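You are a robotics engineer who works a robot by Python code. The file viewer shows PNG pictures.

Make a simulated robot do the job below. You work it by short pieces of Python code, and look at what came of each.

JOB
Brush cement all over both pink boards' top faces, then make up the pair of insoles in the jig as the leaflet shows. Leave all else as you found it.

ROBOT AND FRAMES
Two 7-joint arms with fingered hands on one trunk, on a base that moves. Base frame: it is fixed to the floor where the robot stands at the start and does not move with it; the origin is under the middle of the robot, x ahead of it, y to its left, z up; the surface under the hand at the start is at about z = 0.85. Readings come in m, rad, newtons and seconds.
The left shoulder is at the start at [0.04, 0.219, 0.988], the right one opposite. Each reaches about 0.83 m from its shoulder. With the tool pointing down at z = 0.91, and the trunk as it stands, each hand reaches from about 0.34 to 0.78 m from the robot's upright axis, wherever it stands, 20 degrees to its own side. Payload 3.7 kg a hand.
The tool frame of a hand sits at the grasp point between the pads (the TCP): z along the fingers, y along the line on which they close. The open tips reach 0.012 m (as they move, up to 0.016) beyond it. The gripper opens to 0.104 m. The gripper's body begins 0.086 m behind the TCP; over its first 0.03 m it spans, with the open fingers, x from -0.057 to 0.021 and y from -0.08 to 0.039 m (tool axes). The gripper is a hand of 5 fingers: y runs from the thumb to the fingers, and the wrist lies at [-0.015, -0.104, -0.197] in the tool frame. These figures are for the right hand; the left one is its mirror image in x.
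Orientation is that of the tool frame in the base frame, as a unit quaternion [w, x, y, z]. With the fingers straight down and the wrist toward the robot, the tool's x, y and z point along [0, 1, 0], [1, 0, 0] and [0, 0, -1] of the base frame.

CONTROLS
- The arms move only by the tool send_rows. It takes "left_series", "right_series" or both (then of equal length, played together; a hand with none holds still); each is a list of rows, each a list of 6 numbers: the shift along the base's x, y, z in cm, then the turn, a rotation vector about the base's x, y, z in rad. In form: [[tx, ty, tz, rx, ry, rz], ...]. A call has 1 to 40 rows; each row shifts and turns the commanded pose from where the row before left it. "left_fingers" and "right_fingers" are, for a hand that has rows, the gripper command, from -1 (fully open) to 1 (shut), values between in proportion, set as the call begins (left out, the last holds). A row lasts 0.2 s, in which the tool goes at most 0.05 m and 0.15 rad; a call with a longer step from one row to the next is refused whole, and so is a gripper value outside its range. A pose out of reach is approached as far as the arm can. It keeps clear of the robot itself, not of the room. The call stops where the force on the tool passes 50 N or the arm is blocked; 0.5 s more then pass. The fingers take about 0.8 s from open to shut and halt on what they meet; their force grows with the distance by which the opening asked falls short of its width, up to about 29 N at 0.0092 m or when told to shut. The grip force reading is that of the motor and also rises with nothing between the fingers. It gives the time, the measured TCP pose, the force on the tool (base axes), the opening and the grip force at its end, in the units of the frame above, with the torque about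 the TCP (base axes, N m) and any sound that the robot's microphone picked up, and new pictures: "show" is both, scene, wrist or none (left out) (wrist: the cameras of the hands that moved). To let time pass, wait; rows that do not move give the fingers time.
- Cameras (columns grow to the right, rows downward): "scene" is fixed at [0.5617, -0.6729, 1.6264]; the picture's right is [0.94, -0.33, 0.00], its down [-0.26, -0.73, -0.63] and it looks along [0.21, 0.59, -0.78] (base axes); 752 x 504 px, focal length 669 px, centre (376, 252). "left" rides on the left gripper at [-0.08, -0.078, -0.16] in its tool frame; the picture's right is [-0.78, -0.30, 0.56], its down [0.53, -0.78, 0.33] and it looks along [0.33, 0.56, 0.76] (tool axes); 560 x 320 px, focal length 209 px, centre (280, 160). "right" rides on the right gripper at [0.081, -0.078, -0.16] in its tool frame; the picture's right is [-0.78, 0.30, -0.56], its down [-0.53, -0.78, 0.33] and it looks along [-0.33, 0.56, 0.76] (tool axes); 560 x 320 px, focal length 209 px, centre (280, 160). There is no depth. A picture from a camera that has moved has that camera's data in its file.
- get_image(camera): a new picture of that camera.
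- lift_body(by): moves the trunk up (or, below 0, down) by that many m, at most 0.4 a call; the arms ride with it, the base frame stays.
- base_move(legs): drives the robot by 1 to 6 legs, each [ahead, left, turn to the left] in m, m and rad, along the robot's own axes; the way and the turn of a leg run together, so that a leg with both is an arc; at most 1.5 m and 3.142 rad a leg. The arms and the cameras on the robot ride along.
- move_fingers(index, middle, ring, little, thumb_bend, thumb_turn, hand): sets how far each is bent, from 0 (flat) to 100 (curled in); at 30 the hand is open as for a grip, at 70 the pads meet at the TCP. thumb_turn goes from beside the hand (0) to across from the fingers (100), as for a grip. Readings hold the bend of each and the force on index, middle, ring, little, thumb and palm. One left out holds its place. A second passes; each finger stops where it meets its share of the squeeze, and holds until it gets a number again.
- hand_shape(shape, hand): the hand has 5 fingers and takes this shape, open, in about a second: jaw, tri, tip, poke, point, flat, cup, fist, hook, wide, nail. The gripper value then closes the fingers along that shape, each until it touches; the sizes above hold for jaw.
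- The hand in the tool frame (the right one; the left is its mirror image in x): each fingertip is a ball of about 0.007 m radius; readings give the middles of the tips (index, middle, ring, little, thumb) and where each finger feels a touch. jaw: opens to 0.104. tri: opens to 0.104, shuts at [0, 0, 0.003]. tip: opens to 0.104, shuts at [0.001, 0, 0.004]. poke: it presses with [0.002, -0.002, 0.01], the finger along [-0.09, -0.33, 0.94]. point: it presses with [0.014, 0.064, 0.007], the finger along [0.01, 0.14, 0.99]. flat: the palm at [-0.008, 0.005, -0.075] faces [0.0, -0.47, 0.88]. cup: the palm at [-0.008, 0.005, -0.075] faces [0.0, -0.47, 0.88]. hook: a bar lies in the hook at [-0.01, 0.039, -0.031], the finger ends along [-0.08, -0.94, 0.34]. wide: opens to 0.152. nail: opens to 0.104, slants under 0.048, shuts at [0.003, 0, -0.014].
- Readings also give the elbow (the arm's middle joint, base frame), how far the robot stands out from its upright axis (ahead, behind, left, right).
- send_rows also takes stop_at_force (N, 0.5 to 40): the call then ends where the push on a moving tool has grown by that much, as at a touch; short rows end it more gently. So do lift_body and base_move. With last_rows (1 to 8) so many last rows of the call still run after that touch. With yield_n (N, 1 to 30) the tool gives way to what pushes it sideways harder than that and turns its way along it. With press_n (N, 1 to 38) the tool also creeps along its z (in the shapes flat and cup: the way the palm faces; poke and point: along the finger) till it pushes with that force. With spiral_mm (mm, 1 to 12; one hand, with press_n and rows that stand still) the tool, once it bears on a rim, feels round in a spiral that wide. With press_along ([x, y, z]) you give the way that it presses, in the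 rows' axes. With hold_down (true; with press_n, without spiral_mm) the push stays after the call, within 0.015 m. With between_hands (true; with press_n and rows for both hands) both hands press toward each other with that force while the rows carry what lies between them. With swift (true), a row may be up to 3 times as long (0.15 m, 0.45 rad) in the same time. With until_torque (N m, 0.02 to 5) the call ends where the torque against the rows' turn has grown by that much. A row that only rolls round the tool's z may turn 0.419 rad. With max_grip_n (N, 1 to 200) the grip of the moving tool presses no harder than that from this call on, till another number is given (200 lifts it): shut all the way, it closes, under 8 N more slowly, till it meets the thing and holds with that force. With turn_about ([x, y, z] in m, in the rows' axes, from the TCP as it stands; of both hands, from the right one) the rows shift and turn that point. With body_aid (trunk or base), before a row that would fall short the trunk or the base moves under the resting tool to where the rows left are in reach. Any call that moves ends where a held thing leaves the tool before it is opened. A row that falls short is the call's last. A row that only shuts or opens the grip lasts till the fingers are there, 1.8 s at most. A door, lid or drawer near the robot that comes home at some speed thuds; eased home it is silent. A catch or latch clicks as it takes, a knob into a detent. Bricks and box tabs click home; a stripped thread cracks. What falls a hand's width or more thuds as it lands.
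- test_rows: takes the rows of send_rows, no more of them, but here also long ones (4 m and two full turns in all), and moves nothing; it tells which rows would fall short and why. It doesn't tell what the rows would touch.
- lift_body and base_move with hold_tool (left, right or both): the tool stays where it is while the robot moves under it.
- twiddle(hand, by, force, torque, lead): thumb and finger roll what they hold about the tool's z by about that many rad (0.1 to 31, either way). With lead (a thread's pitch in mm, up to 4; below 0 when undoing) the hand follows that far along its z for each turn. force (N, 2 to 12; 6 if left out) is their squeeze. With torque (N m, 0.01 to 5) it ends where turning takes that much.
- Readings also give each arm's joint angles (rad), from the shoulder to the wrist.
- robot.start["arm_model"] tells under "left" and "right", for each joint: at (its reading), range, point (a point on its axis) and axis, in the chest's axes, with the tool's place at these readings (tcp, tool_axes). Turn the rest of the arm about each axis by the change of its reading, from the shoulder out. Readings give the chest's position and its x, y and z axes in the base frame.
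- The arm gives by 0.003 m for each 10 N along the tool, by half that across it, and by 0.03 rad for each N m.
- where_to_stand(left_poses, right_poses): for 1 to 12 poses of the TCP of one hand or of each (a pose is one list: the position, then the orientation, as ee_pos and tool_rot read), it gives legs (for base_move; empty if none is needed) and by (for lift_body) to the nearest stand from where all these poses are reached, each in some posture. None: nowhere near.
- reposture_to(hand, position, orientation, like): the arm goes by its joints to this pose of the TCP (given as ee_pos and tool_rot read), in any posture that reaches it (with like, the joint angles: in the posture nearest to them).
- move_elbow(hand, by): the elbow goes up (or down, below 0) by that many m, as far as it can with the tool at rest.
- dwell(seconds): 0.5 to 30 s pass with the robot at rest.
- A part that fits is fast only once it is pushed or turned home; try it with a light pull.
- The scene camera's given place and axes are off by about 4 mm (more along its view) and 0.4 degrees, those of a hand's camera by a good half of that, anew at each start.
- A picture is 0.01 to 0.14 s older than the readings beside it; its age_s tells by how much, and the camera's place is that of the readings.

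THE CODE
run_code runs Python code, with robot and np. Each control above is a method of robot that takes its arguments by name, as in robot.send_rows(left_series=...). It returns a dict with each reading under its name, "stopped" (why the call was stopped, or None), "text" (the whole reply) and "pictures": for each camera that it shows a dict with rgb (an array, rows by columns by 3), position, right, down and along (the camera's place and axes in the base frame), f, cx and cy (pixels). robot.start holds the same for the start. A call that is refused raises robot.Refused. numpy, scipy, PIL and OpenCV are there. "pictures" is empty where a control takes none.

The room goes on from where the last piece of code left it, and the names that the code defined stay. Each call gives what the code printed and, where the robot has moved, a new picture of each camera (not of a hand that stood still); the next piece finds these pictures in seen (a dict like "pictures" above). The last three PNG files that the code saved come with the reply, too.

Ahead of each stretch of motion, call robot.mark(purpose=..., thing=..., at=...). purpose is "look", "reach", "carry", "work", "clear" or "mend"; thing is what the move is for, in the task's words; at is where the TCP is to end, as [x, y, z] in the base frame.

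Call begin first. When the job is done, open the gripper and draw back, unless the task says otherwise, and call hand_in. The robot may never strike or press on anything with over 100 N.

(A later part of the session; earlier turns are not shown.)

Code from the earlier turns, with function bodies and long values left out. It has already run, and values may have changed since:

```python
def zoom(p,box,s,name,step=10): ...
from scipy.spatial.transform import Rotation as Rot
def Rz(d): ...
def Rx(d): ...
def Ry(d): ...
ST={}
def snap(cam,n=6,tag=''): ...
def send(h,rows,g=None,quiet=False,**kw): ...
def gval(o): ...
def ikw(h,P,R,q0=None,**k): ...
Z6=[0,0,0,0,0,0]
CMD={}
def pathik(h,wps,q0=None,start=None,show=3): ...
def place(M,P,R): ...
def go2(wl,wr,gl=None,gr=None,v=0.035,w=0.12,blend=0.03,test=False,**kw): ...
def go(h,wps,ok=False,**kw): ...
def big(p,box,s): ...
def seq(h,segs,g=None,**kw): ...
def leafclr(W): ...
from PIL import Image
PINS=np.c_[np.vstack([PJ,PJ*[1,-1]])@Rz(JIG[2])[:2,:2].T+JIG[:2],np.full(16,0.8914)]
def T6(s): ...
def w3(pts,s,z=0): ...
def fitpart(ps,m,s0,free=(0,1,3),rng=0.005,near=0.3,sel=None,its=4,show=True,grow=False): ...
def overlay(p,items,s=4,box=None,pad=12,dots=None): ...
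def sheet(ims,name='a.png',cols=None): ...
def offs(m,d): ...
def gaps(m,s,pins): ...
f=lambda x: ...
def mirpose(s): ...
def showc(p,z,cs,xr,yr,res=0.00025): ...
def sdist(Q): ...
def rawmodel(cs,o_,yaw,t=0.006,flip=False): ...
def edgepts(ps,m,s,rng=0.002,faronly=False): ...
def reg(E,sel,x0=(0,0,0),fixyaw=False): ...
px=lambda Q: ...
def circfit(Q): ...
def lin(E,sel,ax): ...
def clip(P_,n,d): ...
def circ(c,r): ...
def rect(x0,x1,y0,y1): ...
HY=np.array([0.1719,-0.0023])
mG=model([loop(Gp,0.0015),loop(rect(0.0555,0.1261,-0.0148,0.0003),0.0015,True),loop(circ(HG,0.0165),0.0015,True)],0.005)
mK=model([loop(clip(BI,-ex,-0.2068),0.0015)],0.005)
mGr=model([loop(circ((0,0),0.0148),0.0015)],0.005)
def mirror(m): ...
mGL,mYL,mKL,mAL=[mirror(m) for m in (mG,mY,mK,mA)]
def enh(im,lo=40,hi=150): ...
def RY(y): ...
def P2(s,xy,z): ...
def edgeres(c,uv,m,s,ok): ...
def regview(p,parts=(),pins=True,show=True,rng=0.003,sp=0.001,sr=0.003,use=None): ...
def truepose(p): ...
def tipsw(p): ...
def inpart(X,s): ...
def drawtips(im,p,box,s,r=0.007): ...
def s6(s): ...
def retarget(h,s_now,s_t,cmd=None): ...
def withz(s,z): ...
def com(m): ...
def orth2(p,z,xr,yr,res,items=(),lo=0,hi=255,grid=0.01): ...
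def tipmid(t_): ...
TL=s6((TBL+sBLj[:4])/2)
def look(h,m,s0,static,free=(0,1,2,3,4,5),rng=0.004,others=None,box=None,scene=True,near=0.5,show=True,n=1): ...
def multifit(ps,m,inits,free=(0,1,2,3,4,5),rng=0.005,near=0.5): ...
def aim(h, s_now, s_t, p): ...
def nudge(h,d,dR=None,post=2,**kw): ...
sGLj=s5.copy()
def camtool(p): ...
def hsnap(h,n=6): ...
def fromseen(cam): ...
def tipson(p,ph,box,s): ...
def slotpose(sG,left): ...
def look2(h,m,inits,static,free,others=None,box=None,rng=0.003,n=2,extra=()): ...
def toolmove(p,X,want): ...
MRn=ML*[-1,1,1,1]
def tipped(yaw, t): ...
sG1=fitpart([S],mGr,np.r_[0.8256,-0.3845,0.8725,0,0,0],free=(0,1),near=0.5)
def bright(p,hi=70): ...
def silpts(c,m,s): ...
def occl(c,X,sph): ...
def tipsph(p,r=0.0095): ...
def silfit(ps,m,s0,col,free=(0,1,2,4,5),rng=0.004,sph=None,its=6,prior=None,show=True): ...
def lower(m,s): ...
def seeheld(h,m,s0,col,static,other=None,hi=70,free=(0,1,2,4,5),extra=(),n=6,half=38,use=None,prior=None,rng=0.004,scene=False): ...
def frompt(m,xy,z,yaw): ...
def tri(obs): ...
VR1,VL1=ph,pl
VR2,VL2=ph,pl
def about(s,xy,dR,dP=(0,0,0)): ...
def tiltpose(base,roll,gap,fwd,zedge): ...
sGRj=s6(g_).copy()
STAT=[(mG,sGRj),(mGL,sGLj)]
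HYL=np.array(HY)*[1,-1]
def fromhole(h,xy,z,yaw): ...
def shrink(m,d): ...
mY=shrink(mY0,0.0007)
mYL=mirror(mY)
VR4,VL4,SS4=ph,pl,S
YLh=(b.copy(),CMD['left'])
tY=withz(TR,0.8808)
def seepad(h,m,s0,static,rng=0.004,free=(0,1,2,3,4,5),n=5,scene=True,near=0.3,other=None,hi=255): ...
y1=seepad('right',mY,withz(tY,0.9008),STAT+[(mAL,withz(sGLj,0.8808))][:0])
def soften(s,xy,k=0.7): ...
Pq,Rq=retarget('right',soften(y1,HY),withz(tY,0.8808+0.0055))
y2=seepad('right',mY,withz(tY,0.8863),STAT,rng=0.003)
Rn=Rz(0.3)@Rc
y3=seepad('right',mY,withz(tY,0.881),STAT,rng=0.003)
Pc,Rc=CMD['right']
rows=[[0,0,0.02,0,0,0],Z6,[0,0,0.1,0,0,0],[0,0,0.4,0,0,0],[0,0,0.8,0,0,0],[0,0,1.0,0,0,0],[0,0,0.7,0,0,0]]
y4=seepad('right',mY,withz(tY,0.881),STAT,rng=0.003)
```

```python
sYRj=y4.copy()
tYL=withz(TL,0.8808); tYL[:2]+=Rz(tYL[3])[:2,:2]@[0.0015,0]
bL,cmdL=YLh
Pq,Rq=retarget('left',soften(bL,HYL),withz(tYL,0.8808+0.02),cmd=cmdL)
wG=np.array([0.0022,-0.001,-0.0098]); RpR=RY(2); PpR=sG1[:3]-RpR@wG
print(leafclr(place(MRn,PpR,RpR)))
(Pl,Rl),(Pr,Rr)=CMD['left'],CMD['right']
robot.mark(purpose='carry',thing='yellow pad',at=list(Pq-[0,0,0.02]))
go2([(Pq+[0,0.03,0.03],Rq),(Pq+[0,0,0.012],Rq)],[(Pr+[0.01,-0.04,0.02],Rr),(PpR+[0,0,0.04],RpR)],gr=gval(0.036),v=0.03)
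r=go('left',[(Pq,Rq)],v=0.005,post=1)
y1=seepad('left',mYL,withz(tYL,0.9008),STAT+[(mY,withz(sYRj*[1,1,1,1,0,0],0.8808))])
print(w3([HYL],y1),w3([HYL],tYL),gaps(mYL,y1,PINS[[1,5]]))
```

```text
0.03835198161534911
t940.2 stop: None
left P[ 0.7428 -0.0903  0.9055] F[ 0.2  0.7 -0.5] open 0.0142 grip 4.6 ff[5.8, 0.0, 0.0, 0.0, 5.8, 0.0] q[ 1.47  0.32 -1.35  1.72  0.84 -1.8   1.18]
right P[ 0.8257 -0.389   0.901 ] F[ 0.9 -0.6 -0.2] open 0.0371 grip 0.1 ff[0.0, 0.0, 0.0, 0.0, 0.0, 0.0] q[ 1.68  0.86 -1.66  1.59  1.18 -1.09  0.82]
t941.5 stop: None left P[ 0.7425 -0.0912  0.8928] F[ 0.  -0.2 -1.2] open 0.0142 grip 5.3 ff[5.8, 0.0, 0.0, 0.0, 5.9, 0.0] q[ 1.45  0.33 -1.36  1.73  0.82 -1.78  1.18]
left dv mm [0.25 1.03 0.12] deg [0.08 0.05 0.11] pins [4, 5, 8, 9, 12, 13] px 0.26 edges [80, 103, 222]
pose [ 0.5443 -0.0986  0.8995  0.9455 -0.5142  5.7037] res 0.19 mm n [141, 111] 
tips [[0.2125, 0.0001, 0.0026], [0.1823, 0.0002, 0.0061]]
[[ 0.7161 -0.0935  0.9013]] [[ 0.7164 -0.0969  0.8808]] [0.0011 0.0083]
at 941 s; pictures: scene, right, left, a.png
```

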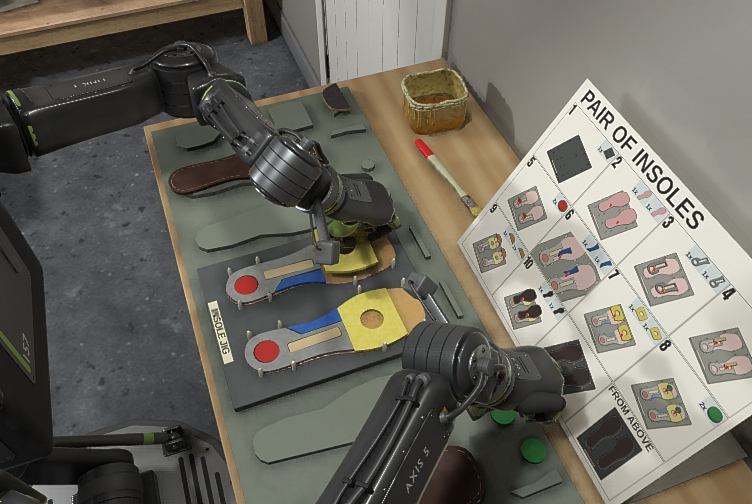

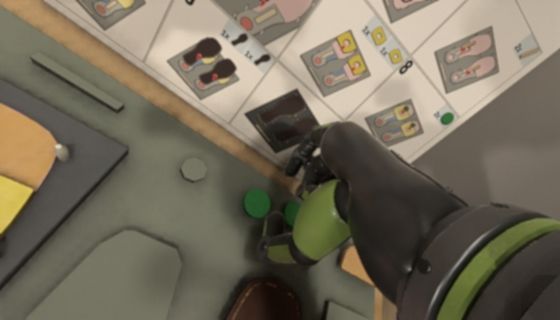

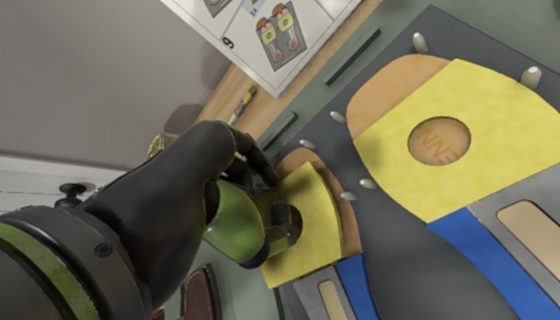

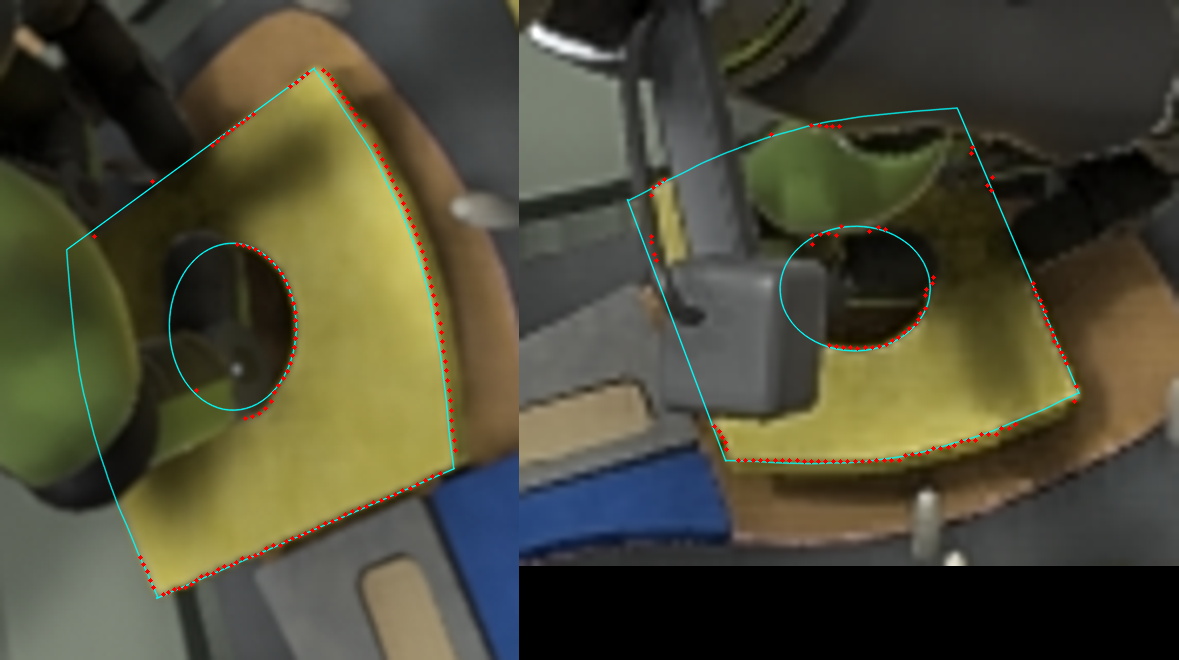

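```python
ST3=STAT+[(mY,withz(sYRj*[1,1,1,1,0,0],0.8808))]
tYL=about(tYL,HYL,Rz(-0.4))
Pq,Rq=retarget('left',soften(y1,HYL,0.8),withz(tYL,0.8808+0.0058)); Pc,Rc=CMD['left']; print(Pq-Pc)
r=go('left',[(np.r_[Pq[:2],Pc[2]-0.001],Rq),(Pq,Rq)],v=0.003,w=0.04,post=1,stop_at_force=2,blend=0.002)
y2=seepad('left',mYL,withz(tYL,0.8866),ST3,rng=0.003)
print(w3([HYL],y2),w3([HYL],tYL),gaps(mYL,y2,PINS[[1,5]]),np.round(inpart(w3([[0.1333,-0.03],[0.1333,0.035]],y2),s6(sGLj)),4))
```

```text
[ 0.0003 -0.0038 -0.0151]
t943.4 stop: None left P[ 0.7441 -0.0947  0.8769] F[-0.4 -0.4 -0.2] open 0.0142 grip 4.5 ff[5.9, 0.1, 0.0, 0.0, 6.0, 0.0] q[ 1.4   0.36 -1.34  1.74  0.8  -1.72  1.22]
left dv mm [-0.86  2.11 -1.26] deg [0.03 0.04 0.17] pins [4, 5, 8, 9, 12, 13] px 0.20 edges [85, 87, 228]
pose [ 0.5454 -0.1032  0.8854  1.4069 -0.3509  1.4749] res 0.15 mm n [145, 120] 
tips [[0.2126, 0.0004, 0.0022], [0.1824, 0.0005, 0.0058]]
[[ 0.7172 -0.0967  0.8865]] [[ 0.7164 -0.0969  0.8808]] [0.0041 0.0051] [[ 0.1356 -0.0297  0.0047]
 [ 0.1349  0.0353  0.0063]]
at 943 s; pictures: scene, left, a.png
```

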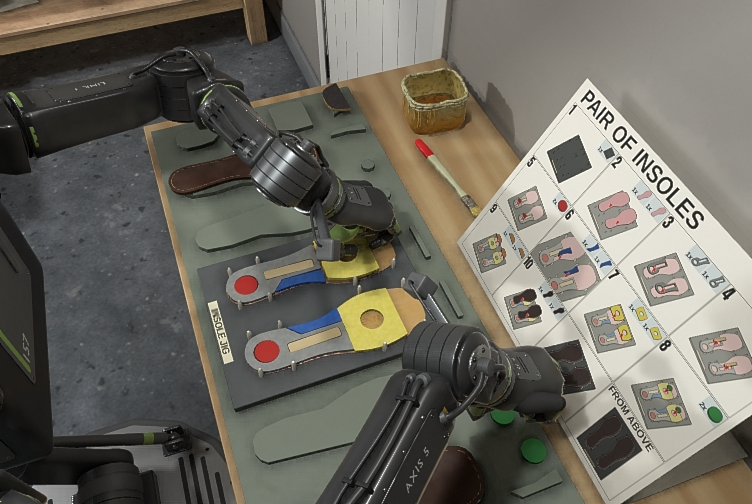

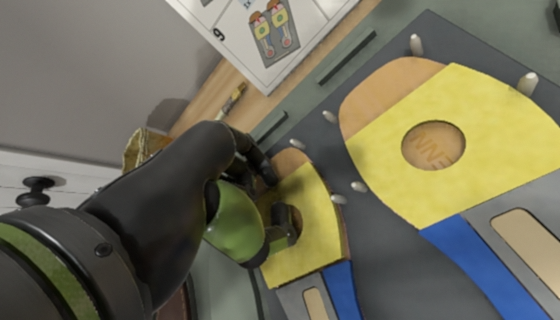

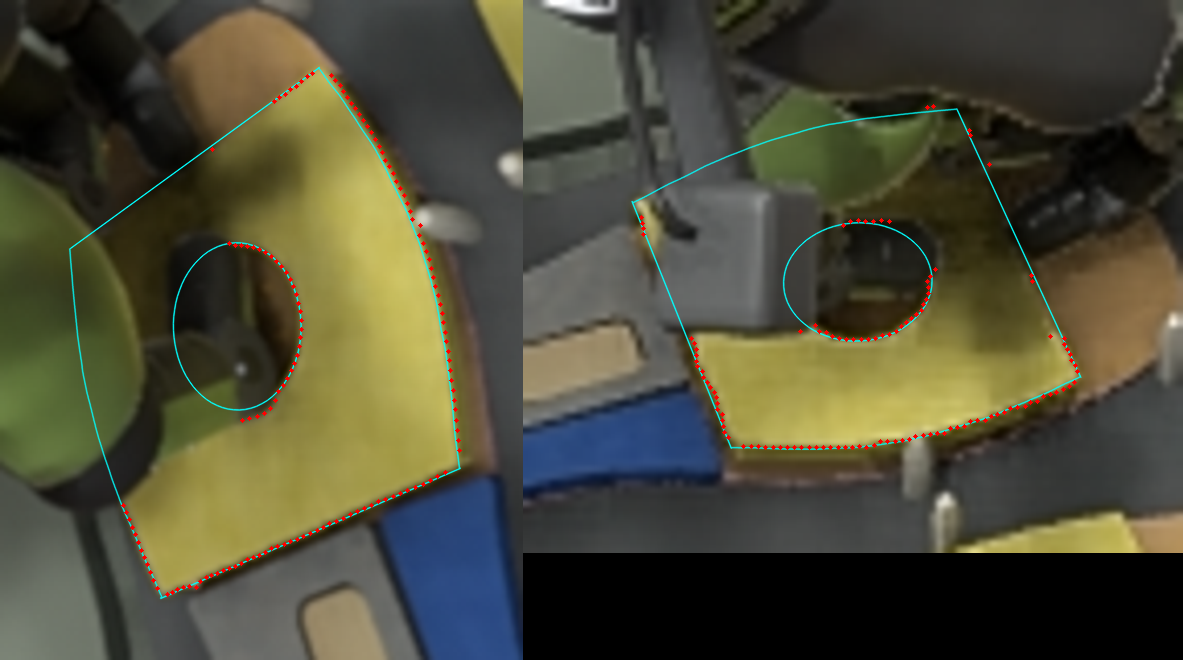

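```python
Pc,Rc=CMD['left']; Rn=Rz(-0.3)@Rc
r=go('left',[(Pc+[0,-0.0003,-0.003],Rn),(Pc+[-0.002,-0.0003,-0.0034],Rn),(Pc+[-0.002,-0.0003,-0.0042],Rn)],v=0.002,post=2,stop_at_force=2,blend=0.0005)
y3=seepad('left',mYL,withz(tYL,0.882),ST3,rng=0.003)
print(w3([HYL],y3),w3([HYL],tYL),gaps(mYL,y3,PINS[[1,5]]),np.round(inpart(w3([[0.1333,-0.03],[0.1333,0.035]],y3),s6(sGLj)),4))
```

```text
t945.0 stop: None left P[ 0.7406 -0.0953  0.8735] F[-1.  -0.3 -0.5] open 0.0143 grip 5.3 ff[5.5, 0.0, 0.0, 0.0, 5.3, 0.0] q[ 1.39  0.36 -1.34  1.75  0.8  -1.72  1.22]
left dv mm [0.88 1.01 0.86] deg [0.08 0.02 0.2 ] pins [4, 5, 8, 9, 12, 13] px 0.21 edges [88, 91, 227]
pose [ 0.5435 -0.1037  0.8825  1.4745  0.0354  1.4461] res 0.20 mm n [149, 115] 
tips [[0.2124, 0.0005, 0.0027], [0.1822, 0.0006, 0.0062]]
[[ 0.7153 -0.097   0.8825]] [[ 0.7164 -0.0969  0.8808]] [0.0044 0.0046] [[ 0.1336 -0.03    0.0009]
 [ 0.1329  0.0349  0.0025]]
at 945 s; pictures: scene, left, a.png
```

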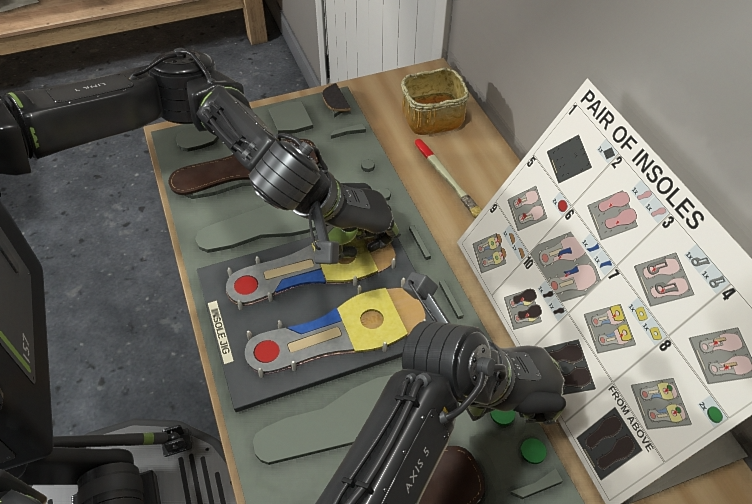

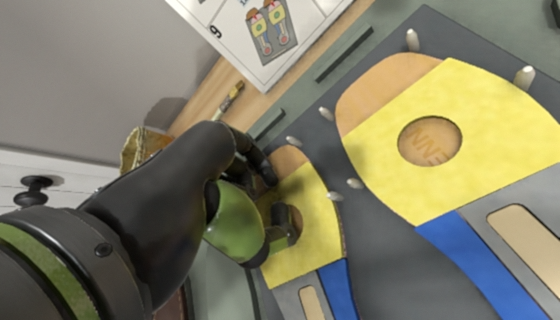

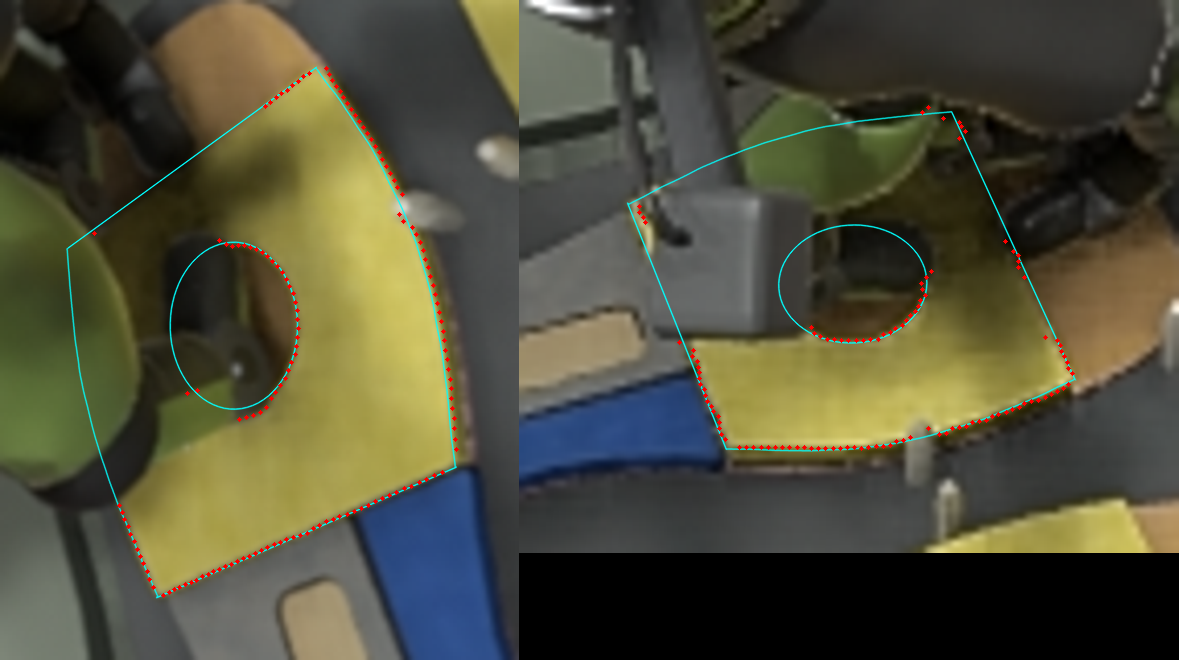

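```python
Pc,Rc=CMD['left']
robot.mark(purpose='clear',thing='yellow pad',at=list(Pc+[0,0,0.03]))
rows=[[0,0,-0.02,0,0,0],Z6,[0,0,0.1,0,0,0],[0,0,0.4,0,0,0],[0,0,0.8,0,0,0],[0,0,1.0,0,0,0],[0,0,0.7,0,0,0]]
r=send('left',rows,gval(0.023),max_grip_n=200); CMD['left']=(Pc+[0,0,0.0298],Rc)
y4=seepad('left',mYL,withz(tYL,0.881),ST3,rng=0.003)
print(w3([HYL],y4),w3([HYL],tYL),gaps(mYL,y4,PINS[[1,5]]),np.round(inpart(w3([[0.1333,-0.03],[0.1333,0.035]],y4),s6(sGLj)),4))
sYLj=fitpart(seepad.ps,mYL,withz(y4*[1,1,1,1,0,0],0.8808),free=(0,1,3),rng=0.002,near=0.3)
sYRj=fitpart(seepad.ps,mY,withz(sYRj*[1,1,1,1,0,0],0.8808),free=(0,1,3),rng=0.003,near=0.3)
S=seepad.ps[1]
a=zoom(bright(S,150),(305,70,375,125),12,None,step=5)
Image.fromarray(a).save('b.png')
```

```text
t947.4 stop: None left P[ 0.7424 -0.0946  0.904 ] F[ 0.  -0.9  0.6] open 0.0235 grip 0.1 ff[0.0, 0.0, 0.1, 0.0, 0.0, 0.0] q[ 1.44  0.35 -1.3   1.74  0.84 -1.77  1.2 ]
left dv mm [-0.64  0.16 -1.54] deg [0.07 0.03 0.06] pins [4, 5, 8, 9, 12, 13] px 0.25 edges [111, 112, 246]
pose [ 0.5434 -0.1047  0.8816  1.5765  0.3623  1.0979] res 0.19 mm n [207, 204] 
tips [[0.2169, 0.0031, 0.036], [0.1802, 0.0024, 0.0381]]
[[ 0.7152 -0.0977  0.8806]] [[ 0.7164 -0.0969  0.8808]] [0.005  0.0039] [[ 0.1336 -0.0308 -0.0006]
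 [ 0.1328  0.0342  0.0006]]
pose [ 0.5432 -0.1034  0.8808  1.1101  0.      0.    ] res 0.25 mm n [208, 203] 
pose [ 0.5454 -0.2133  0.8808  1.969   0.      0.    ] res 0.28 mm n [247, 252]
at 947 s; pictures: scene, left, a.png, b.png
```

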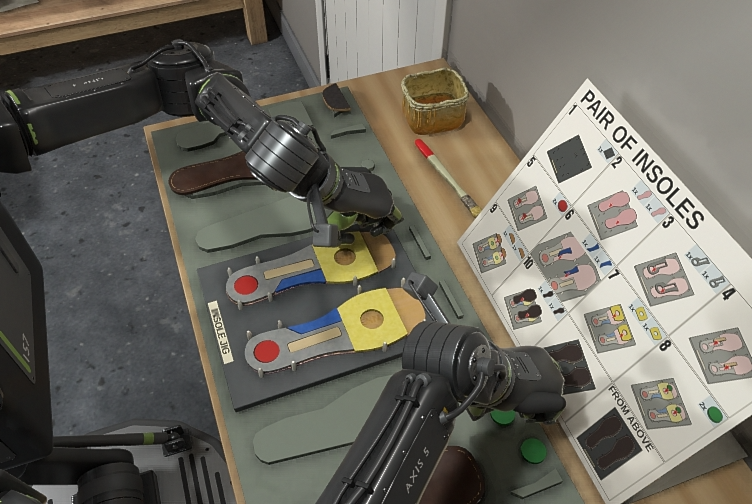

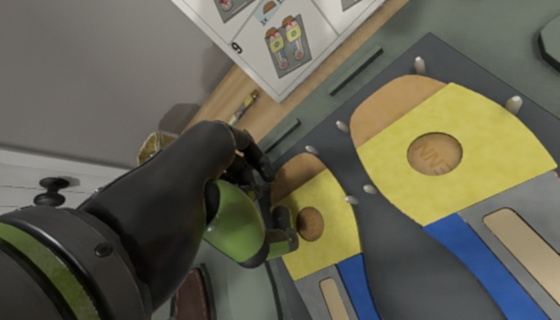

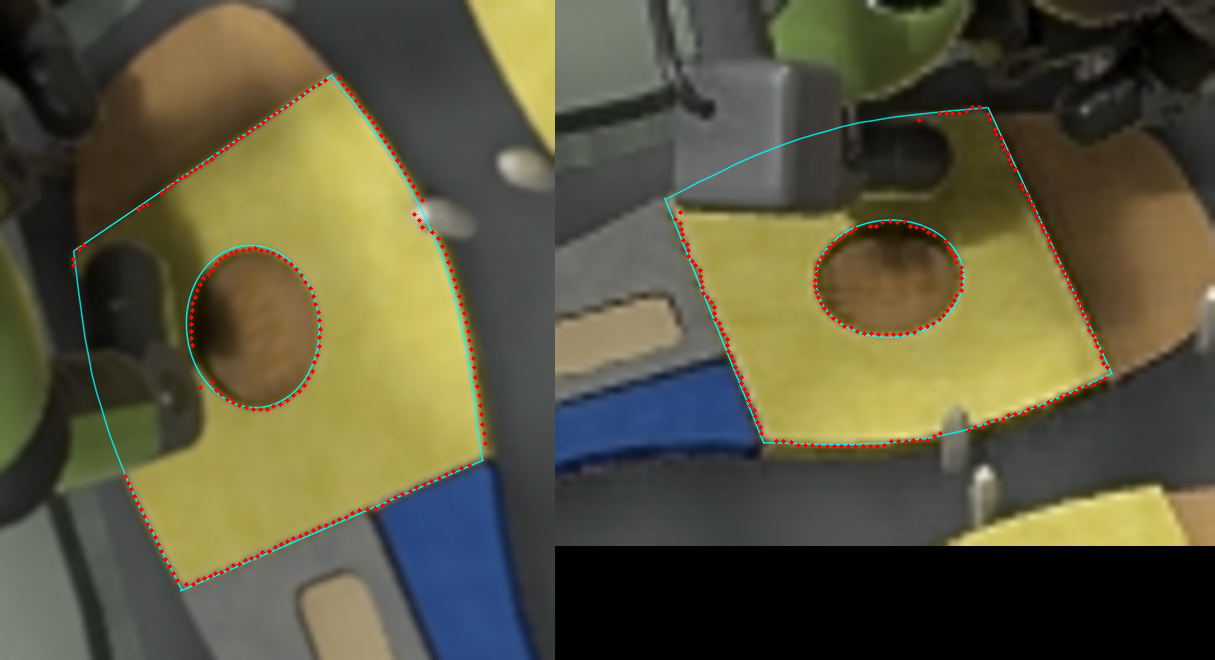

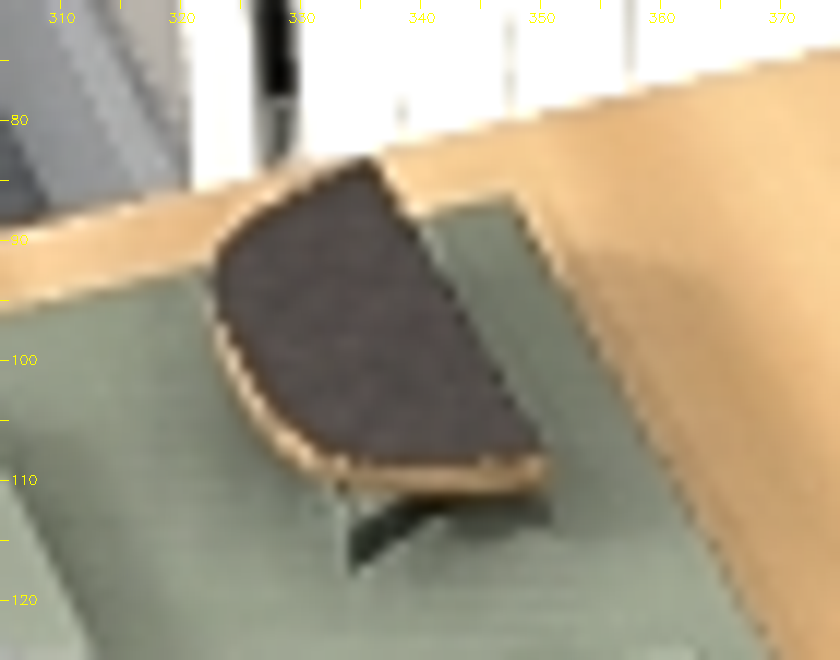

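```python
mKd=dict(mK); mKd['col']=None; mKd['ct']=0.06
def frompt(m,xy,z,yaw):
    c_=com(m)[0]; o=np.array(xy)-Rz(yaw)[:2,:2]@c_; return np.r_[o,z,yaw,0,0]
VL1b,VL2b,VL4b,Sb=[bright(p_,130) for p_ in (VL1,VL2,VL4,S)]
ini=[frompt(mK,(0.81+dx,0.27+dy),0.8725,180+yw) for dx in (-0.005,0,0.005) for dy in (-0.012,-0.004,0.004,0.012) for yw in (-6,0,6)]
sKL=multifit([Sb],mKd,ini,free=(0,1,3),rng=0.005,near=0.5)
sKL=fitpart([Sb,VL1b,VL2b],mKd,sKL,free=(0,1,2,3,4,5),near=0.7,grow=True,rng=0.004,its=7)
print(w3([com(mK)[0]],sKL))
sheet([overlay(p_,[(mKd,sKL)],500,dots=e[1]) for p_,e in zip([Sb,VL1b,VL2b],fitpart.E)]+[overlay(VL4b,[(mKd,sKL)],500)],cols=2)
pl_=mK['polys'][0]
for xb in (0.209,0.212,0.215,0.218,0.221,0.224,0.23,0.236,0.24):
    s_=pl_[np.abs(pl_[:,0]-xb)<0.0012]; print(xb,s_[:,1].min() if len(s_) else None,s_[:,1].max() if len(s_) else None)
```

```text
score 56 [  1.0312   0.27     0.8725 183.3025   0.       0.    ]
pose [  1.0317   0.2708   0.8725 183.3876  -0.1339  -0.6501] res 0.23 mm n [126, 43, 35] grow -1.10
[[0.8089 0.2582 0.873 ]]
0.209 -0.0402906743840242 0.03830967240555313
0.212 -0.039397521956181646 0.03761453742877892
0.215 -0.03849701052240704 0.03708023975126915
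0.218 -0.03758287056527339 0.036423800926365275
0.221 -0.03675533283742015 0.03559459956038626
0.224 -0.03570100907909229 0.03466868977493326
0.23 -0.03324463888952283 0.03238010554438492
0.236 -0.02926398667990114 0.028578479688962113
0.24 -0.024538401895615077 0.024522281621079355
at 947 s; pictures: a.png
```

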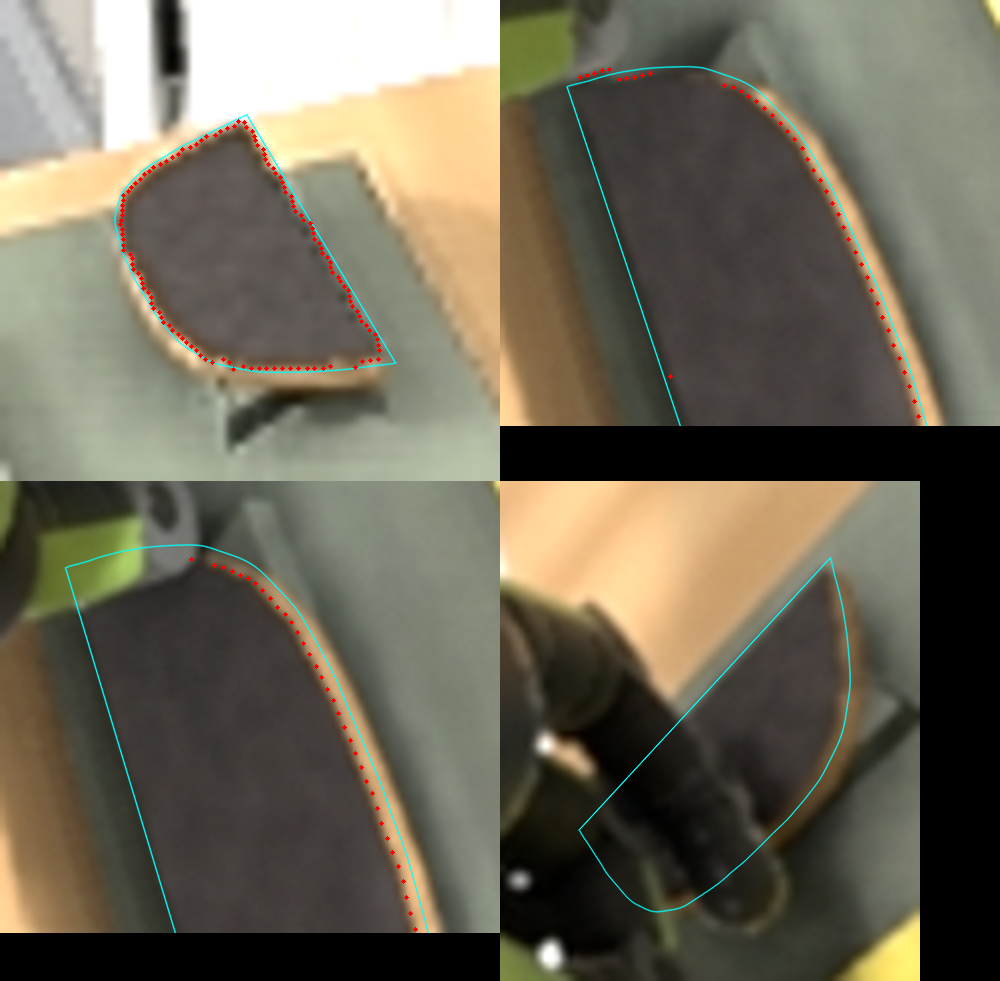

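```python
mK0,mKL0=mK,mKL; mK=shrink(mK0,0.0007); mK['col']=None; mK['ct']=0.06; mKL=mirror(mK); mKd=mK
sKL=fitpart([Sb,VL1b,VL2b],mKd,withz(sKL*[1,1,1,1,0,0],0.8725),free=(0,1,3),near=0.7,rng=0.002)
def H(P,R): M=np.eye(4); M[:3,:3]=R; M[:3,3]=P; return M
def PR(M): return M[:3,3].copy(),M[:3,:3].copy()
P_,R_=T6(sKL); C0=H(P_-[0,0,0.005],R_@Rx(180))      # frame of mKL, cork face down
XP=0.2155
def leftgrasp(t):
    R=RY(sKL[3]-180-90)@Ry(t); mid=(C0@np.r_[XP,0.0007,-0.0025,1])[:3]
    return H(mid+[0,0,0.0008]-R@[-0.0005,0,0.0035],R)
def rightgrasp(t=8):
    R=RY(0)@Ry(-t); return H(np.r_[0.2253,0.0005,0]-R@[0.003,-0.0015,-0.0105],R)
GR=rightgrasp()
qL0=np.array(ST['left_joint angles']); qR0=np.array(ST['right_joint angles'])
res=[]
for t in (20,35):
    TL_=leftgrasp(t); GL_=np.linalg.inv(C0)@TL_
    qL,_,w=pathik('left',[(PR(TL_)[0]+[0,0,0.05],PR(TL_)[1]),PR(TL_)],show=0); print('pick',t,np.round(w,2),np.round(qL,2))
    for xh in (0.62,0.68):
      for az in (0,25):
        for el in (0,20):
          for sp in (0,30,60):
            # cork-face normal points to the right hand
            n=Rz(az)@Rx(-el)@[0,-1,0]; Rc_=Rz(az)@Rx(-el)@Ry(sp)@np.array([[0,-1,0],[0,0,-1],[1,0,0.]])
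            Ch=H(np.array([xh,-0.10,1.08])-Rc_@[0.225,0,0],Rc_)
            A_,B_=PR(Ch@GL_),PR(Ch@GR)
            qa,ea,ma,ela=ikw('left',*A_,qL0); qb,eb,mb,elb=ikw('right',*B_,qR0)
            res.append((min(ma,mb) if max(ea,eb)<0.002 else -1,t,xh,az,el,sp,np.round(qa,2),np.round(qb,2),np.degrees(Rot.from_matrix(A_[1]@TL_[:3,:3].T).magnitude()),np.degrees(Rot.from_matrix(B_[1]@RY(0).T).magnitude())))
res.sort(key=lambda x:-x[0])
for x in res[:12]: print(np.round(x[0],2),x[1:6],x[6],x[7],np.round(x[8:]))
```

```text
pose [  1.0319   0.2717   0.8725 183.4588  -0.      -0.    ] res 0.28 mm n [127, 37, 39] 
pick 20 [0.   0.33] [ 1.37  0.9  -1.15  0.84  1.98 -1.41 -1.75]
pick 35 [0.   0.33] [ 1.26  1.1  -1.16  1.17  2.08 -1.08 -1.85]
0.58 (35, 0.68, 25, 0, 60) [ 1.45  0.76 -0.92  1.86  1.78 -1.43  2.32] [ 0.87  0.47 -0.7   1.78  2.05 -0.57  0.19] [174.  95.]
0.55 (35, 0.68, 0, 0, 30) [ 1.4   0.74 -0.85  1.85  1.67 -1.39  1.64] [ 0.78  0.54 -0.84  1.96  0.25  0.07  1.37] [136.  98.]
0.51 (20, 0.68, 0, 0, 30) [ 1.13  0.76 -0.62  2.    1.55 -1.26  1.8 ] [ 0.78  0.54 -0.84  1.96  0.25  0.07  1.37] [136.  98.]
0.51 (35, 0.68, 25, 20, 60) [ 1.01  0.73 -0.53  2.    1.64 -1.25  2.21] [ 1.21  0.62 -0.98  1.78  2.   -0.61  0.27] [175.  80.]
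0.5 (35, 0.68, 0, 20, 30) [ 1.02  0.72 -0.55  1.92  1.67 -1.2   1.58] [ 1.24  0.74 -1.2   2.01  0.71 -0.08  1.13] [145.  84.]
0.47 (20, 0.68, 0, 20, 30) [ 0.79  0.72 -0.43  2.04  1.58 -0.99  1.71] [ 1.24  0.74 -1.2   2.01  0.71 -0.08  1.13] [145.  84.]
0.42 (35, 0.62, 25, 0, 60) [ 1.45  0.85 -0.88  2.09  1.82 -1.4   2.47] [ 0.87  0.62 -0.82  2.03  1.98 -0.37  0.33] [174.  95.]
0.4 (35, 0.68, 25, 0, 30) [ 1.47  0.77 -0.92  2.11  1.36 -1.44  2.28] [ 0.69  0.13 -0.37  1.6   2.15 -0.91 -0.54] [153. 111.]
0.39 (20, 0.68, 0, 0, 60) [ 1.32  0.73 -0.81  1.75  1.9  -1.43  2.  ] [ 0.88  0.6  -0.88  2.12  0.32 -0.39  1.82] [157.  86.]
0.39 (35, 0.68, 0, 0, 60) [ 1.55  0.66 -1.06  1.52  2.06 -1.56  1.73] [ 0.88  0.6  -0.88  2.12  0.32 -0.39  1.82] [157.  86.]
0.39 (20, 0.68, 0, 20, 60) [ 0.95  0.66 -0.5   1.8   1.9  -1.29  1.89] [ 1.34  0.73 -1.19  2.13  0.66 -0.54  1.71] [161.  68.]
0.39 (35, 0.68, 0, 20, 60) [ 1.17  0.64 -0.68  1.6   2.03 -1.46  1.66] [ 1.34  0.73 -1.19  2.13  0.66 -0.54  1.71] [161.  68.]
at 947 s; pictures: none, as the robot has not moved
```

```python
TLk=leftgrasp(25); PkL,RkL=PR(TLk)
ph=hsnap('right',4); regview(ph,[(mGr,sG1),(mY,sYRj)],pins=True); d=toolmove(ph,sG1[:3],wG); print(d)
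(Pl,Rl),(Pr,Rr)=CMD['left'],CMD['right']
wl=[(Pl+[0,0.03,0.03],Rl),(PkL+[-0.03,-0.08,0.075],RY(-60)@Ry(20)),(PkL+[0,0,0.055],RkL)]
print(pathik('left',wl,show=0)[2])
robot.mark(purpose='reach',thing='green disc',at=list(PpR))
go2(wl,[(Pr+d*[1,1,0]+[0,0,-0.008],Rr),(Pr+d+[0,0,0.012],Rr)])
ph=hsnap('right',4); regview(ph,[(mGr,sG1),(mY,sYRj)],pins=True); d=toolmove(ph,sG1[:3],wG); print(d,ph['tips'][[0,4]])
Pr,Rr=CMD['right']
r=go('right',[(Pr+d*[1,1,0.4],Rr),(Pr+d,Rr)],v=0.004,post=1,stop_at_force=2.5,blend=0.003)
ph=hsnap('right',4); regview(ph,[(mGr,sG1),(mY,sYRj)],pins=True); d=toolmove(ph,sG1[:3],wG); print(d,np.round(tipsw(ph)[[0,4]]-sG1[:3],4))
bx=(215,130,345,260)
sheet([drawtips(overlay(bright(ph,150),[(mGr,sG1)],5,bx),ph,bx,5)])
```

```text
right dv mm [ 0.36 -0.93  0.72] deg [-0.04 -0.02  0.11] pins [8] px 0.15 edges [61, 19]
[ 0.0004  0.002  -0.0388]
(np.float64(3.504908109687187e-16), np.float64(0.27577715479067244))
t951.8 stop: None
left P[0.8139 0.2572 0.9286] F[-0.3 -0.2  0.2] open 0.0237 grip 0.0 ff[0.0, 0.0, 0.0, 0.0, 0.0, 0.1] q[ 1.39  0.95 -1.03  0.98  1.91 -1.43 -1.68]
right P[ 0.827  -0.3855  0.8731] F[-0.9 -0.7  0.7] open 0.0371 grip 0.1 ff[0.0, 0.0, 0.0, 0.0, 0.0, 0.0] q[ 1.63  0.85 -1.66  1.59  1.13 -1.04  0.86]
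right dv mm [ 0.22 -0.17  0.77] deg [-0.03 -0.03  0.13] pins [8] px 0.08 edges [53, 7]
[-0.0003 -0.0014 -0.0119] [[ 0.0019  0.0263 -0.0143]
 [ 0.002  -0.0261 -0.0152]]
t953.3 stop: None right P[ 0.8273 -0.3868  0.8616] F[-0.4  0.2  0.3] open 0.0371 grip 0.1 ff[0.1, 0.0, 0.1, 0.0, 0.0, 0.0] q[ 1.61  0.85 -1.67  1.59  1.1  -1.02  0.86]
right dv mm [-0.52 -0.13 -0.14] deg [-0.01 -0.01  0.07] pins [8] px 0.03 edges [59, 0]
[-0.     -0.0002  0.0006] [[ 0.0272  0.001   0.0043]
 [-0.0251 -0.0009  0.0044]]
at 953 s; pictures: scene, right, left, a.png
```

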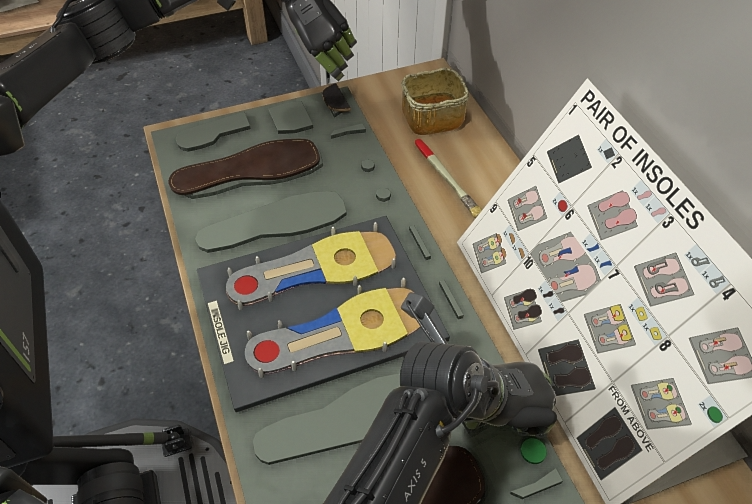

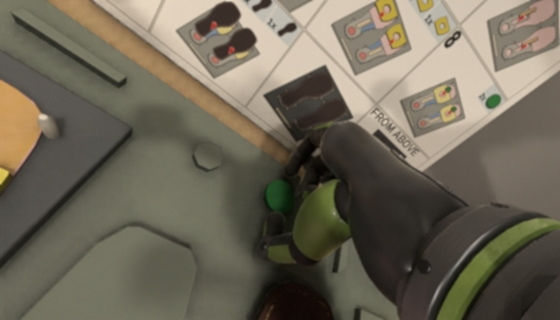

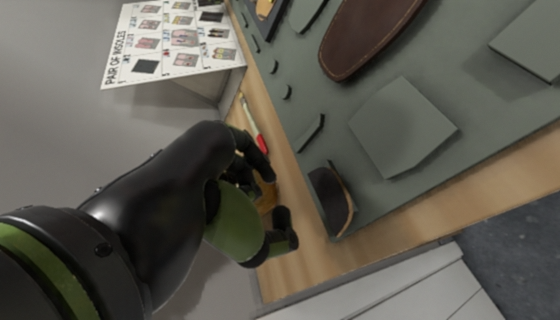

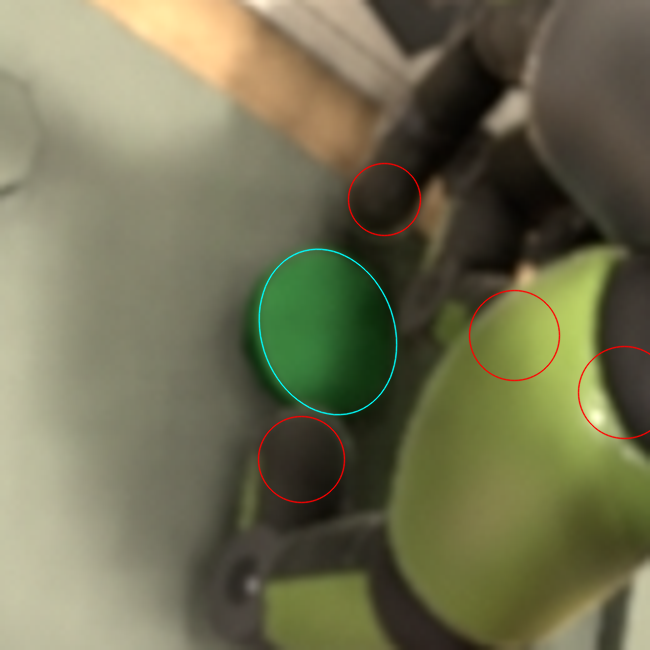

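```python
SJ=snap('scene',8)
sYLj=fitpart([SJ],mYL,sYLj,free=(0,1,3),rng=0.002,near=0.3); sYRj=fitpart([SJ],mY,sYRj,free=(0,1,3),rng=0.002,near=0.3)
sGRj=fitpart([SJ],mG,sGRj,free=(0,1,3),rng=0.002,near=0.3); sGLj=fitpart([SJ],mGL,sGLj,free=(0,1,3),rng=0.002,near=0.3)
STAT=[(mG,sGRj),(mGL,sGLj),(mY,sYRj),(mYL,sYLj)]
HGL=w3([HYL],sYLj)[0]; HGR=w3([HY],sYRj)[0]; print(HGL,HGR)
Pr,Rr=CMD['right']
r=send('right',[[0,0,0.05,0,0,0],Z6,Z6],1.0,max_grip_n=5); Pr=Pr+[0,0,0.0005]; CMD['right']=(Pr,Rr)
def carrydisc(src,hole):
    Pr,Rr=CMD['right']; Rq=RY(2)@Ry(-5)
    Pq=hole+[0,0,0.012]+Rq@Rr.T@(Pr-src)
    robot.mark(purpose='carry',thing='green disc',at=list(Pq-[0,0,0.008]))
    go('right',[(Pr+[0,0,0.02],Rr)],v=0.008)
    if ST['right_opening']<0.018: print('lost'); return
    seq('right',[([(Pr+[-0.01,0.02,0.05],Rr),(Pq+[0.01,-0.03,0.03],Rq),(Pq+[0,0,0.014],Rq)],dict(v=0.033)),([(Pq,Rq)],dict(v=0.006))])
    return seeheld('right',mGr,np.r_[hole+[0,0,0.012],0,0,-5],'green',STAT,hi=130,extra=[(mYL,sYLj) if hole[1]>-0.15 else (mY,sYRj)],scene=True,prior=(np.r_[hole+[0,0,0.012],0,0,-5],[0.004,0.004,0.003,1,8,8]))
if ST['right_opening']>0.018: g1=carrydisc(sG1[:3],HGL)
```

```text
pose [ 0.5432 -0.1035  0.8808  1.2524  0.      0.    ] res 0.22 mm n [252] 
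pose [ 0.5455 -0.2129  0.8808  1.914   0.      0.    ] res 0.22 mm n [252] 
pose [ 0.5457 -0.2128  0.8808  2.5371  0.      0.    ] res 0.21 mm n [395] 
pose [ 0.5438 -0.1024  0.8808  1.0972  0.      0.    ] res 0.21 mm n [392] 
[ 0.715  -0.0974  0.8808] [ 0.7174 -0.2095  0.8808]
t955.0 stop: None right P[ 0.8277 -0.3864  0.8636] F[ 0.5 -1.4  2.4] open 0.0234 grip 4.8 ff[5.9, 0.0, 0.0, 0.0, 5.7, 0.0] q[ 1.61  0.85 -1.67  1.59  1.11 -1.03  0.86]
t956.2 stop: None right P[ 0.8272 -0.3882  0.883 ] F[0.3 0.3 0.8] open 0.0234 grip 2.4 ff[3.8, 0.0, 0.0, 0.0, 3.7, 0.0] q[ 1.64  0.86 -1.66  1.59  1.13 -1.05  0.84]
t959.5 stop: None right P[ 0.7156 -0.0998  0.8834] F[ 0.6 -0.1 -0.9] open 0.0234 grip 2.5 ff[3.7, 0.0, 0.0, 0.0, 3.6, 0.0] q[ 1.69  0.16 -1.69  1.7   1.01 -1.51  1.53]
right dv mm [ 0.61 -1.07  0.63] deg [-0.04 -0.02  0.11] pins [1] px 0.64 edges [89, 155, 22, 124]
sil [ 0.7162 -0.0965  0.8903  0.      7.6176 -9.8768] res 0.43 mm n [45, 34]
tcp [ 0.7161 -0.1     0.8835]
at 960 s; pictures: scene, right, a.png
```

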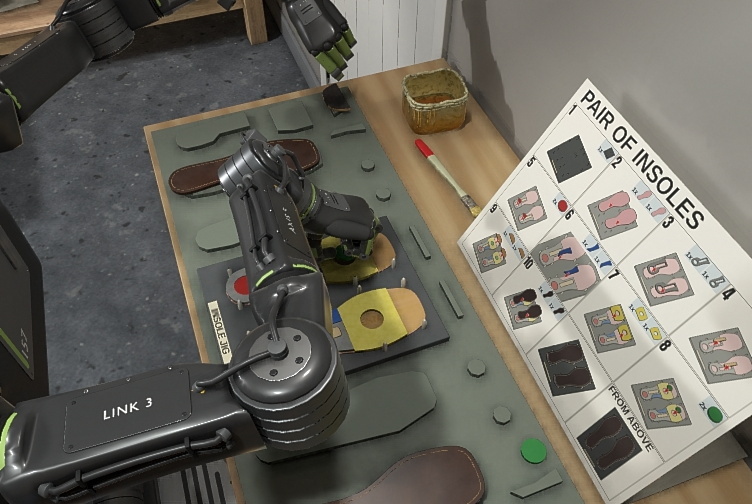

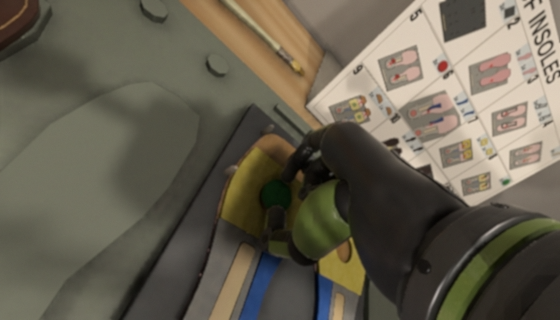

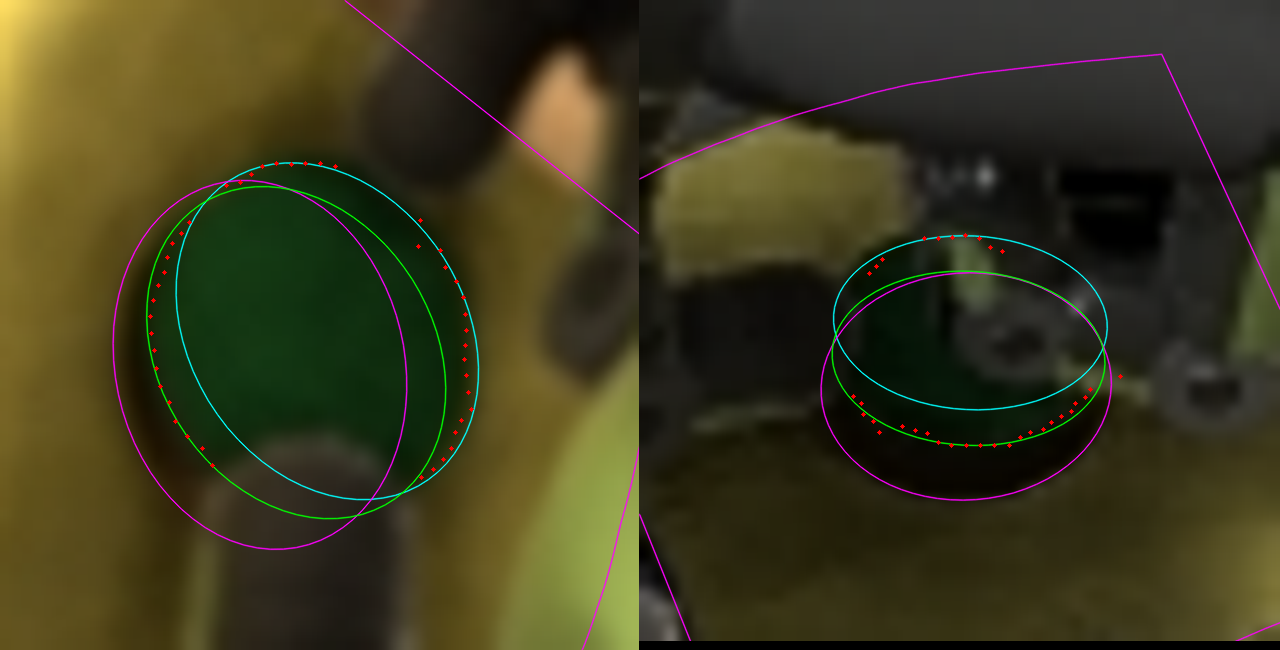

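```python
def discfit(p,hole,m=mGr,col='green',below=0.0052):
    T=tipsw(p)[[0,4]]; Rn=truepose(p)[1]; c0=T.mean(0)+Rn@[0,0,below]; print('from tips',c0,'tips',T)
    s0=np.r_[c0,0,0,-5]
    return silfit([p],m,s0,col,sph=tipsph(p),prior=(s0,[0.003,0.003,0.0007,1,6,6]),rng=0.003)
a=seeheld.ps[0]
g1=discfit(a,HGL); print(lower(mGr,g1)[:3]-HGL)
b_=(250,165,305,222)
sheet([overlay(a,[(mGr,g1),(mYL,sYLj),(mGr,lower(mGr,g1))],11,b_,dots=silfit.E[0][1]),big(bright(a,150),b_,11)])
```

```text
from tips [ 0.7153 -0.0965  0.892 ] tips [[ 0.7353 -0.0947  0.8964]
 [ 0.6952 -0.0973  0.898 ]]
sil [ 0.7145 -0.0963  0.8919  0.      0.0905  0.423 ] res 0.22 mm n [41]
[-0.0005  0.0011  0.0061]
at 960 s; pictures: a.png
```

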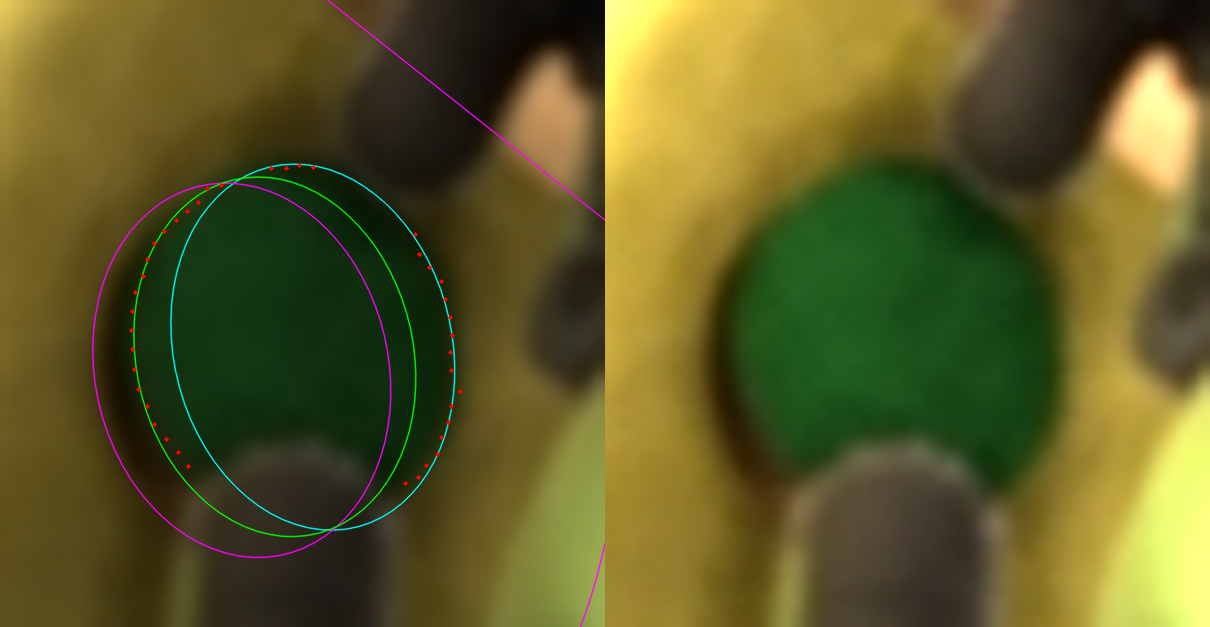

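```python
Pc,Rc=CMD['right']; d=np.array([0.0003,-0.0011,-0.0076])
r=go('right',[(Pc+d*[1,1,0.4],Rc),(Pc+d,Rc)],v=0.0025,post=2,stop_at_force=2,blend=0.001)
def checkdisc(hole,pad):
    a=hsnap('right',6); regview(a,STAT); ab=bright(a,130); g=discfit(ab,hole); print('bottom-hole',lower(mGr,g)[:3]-hole)
    sheet([overlay(ab,[(mGr,g),pad,(mGr,lower(mGr,g))],11,b_,dots=silfit.E[0][1]),big(bright(a,90),b_,11)]); return g
g1=checkdisc(HGL,(mYL,sYLj))
```

```text
t961.1 stop: None right P[ 0.7155 -0.1018  0.875 ] F[ 1.1 -0.6  0.4] open 0.0233 grip 2.9 ff[3.5, 0.1, 0.0, 0.0, 3.4, 0.0] q[ 1.67  0.16 -1.7   1.71  0.99 -1.51  1.54]
right dv mm [-0.12 -0.47  0.66] deg [-0.1  -0.11  0.02] pins [0, 1] px 0.40 edges [90, 154, 7, 126]
from tips [ 0.7141 -0.0977  0.8847] tips [[ 0.7336 -0.0962  0.8891]
 [ 0.6945 -0.0982  0.8906]]
sil [ 0.7153 -0.0982  0.8846  0.      3.2877 10.9053] res 0.35 mm n [37]
bottom-hole [-0.0001  0.0001 -0.0011]
at 961 s; pictures: scene, right, a.png
```

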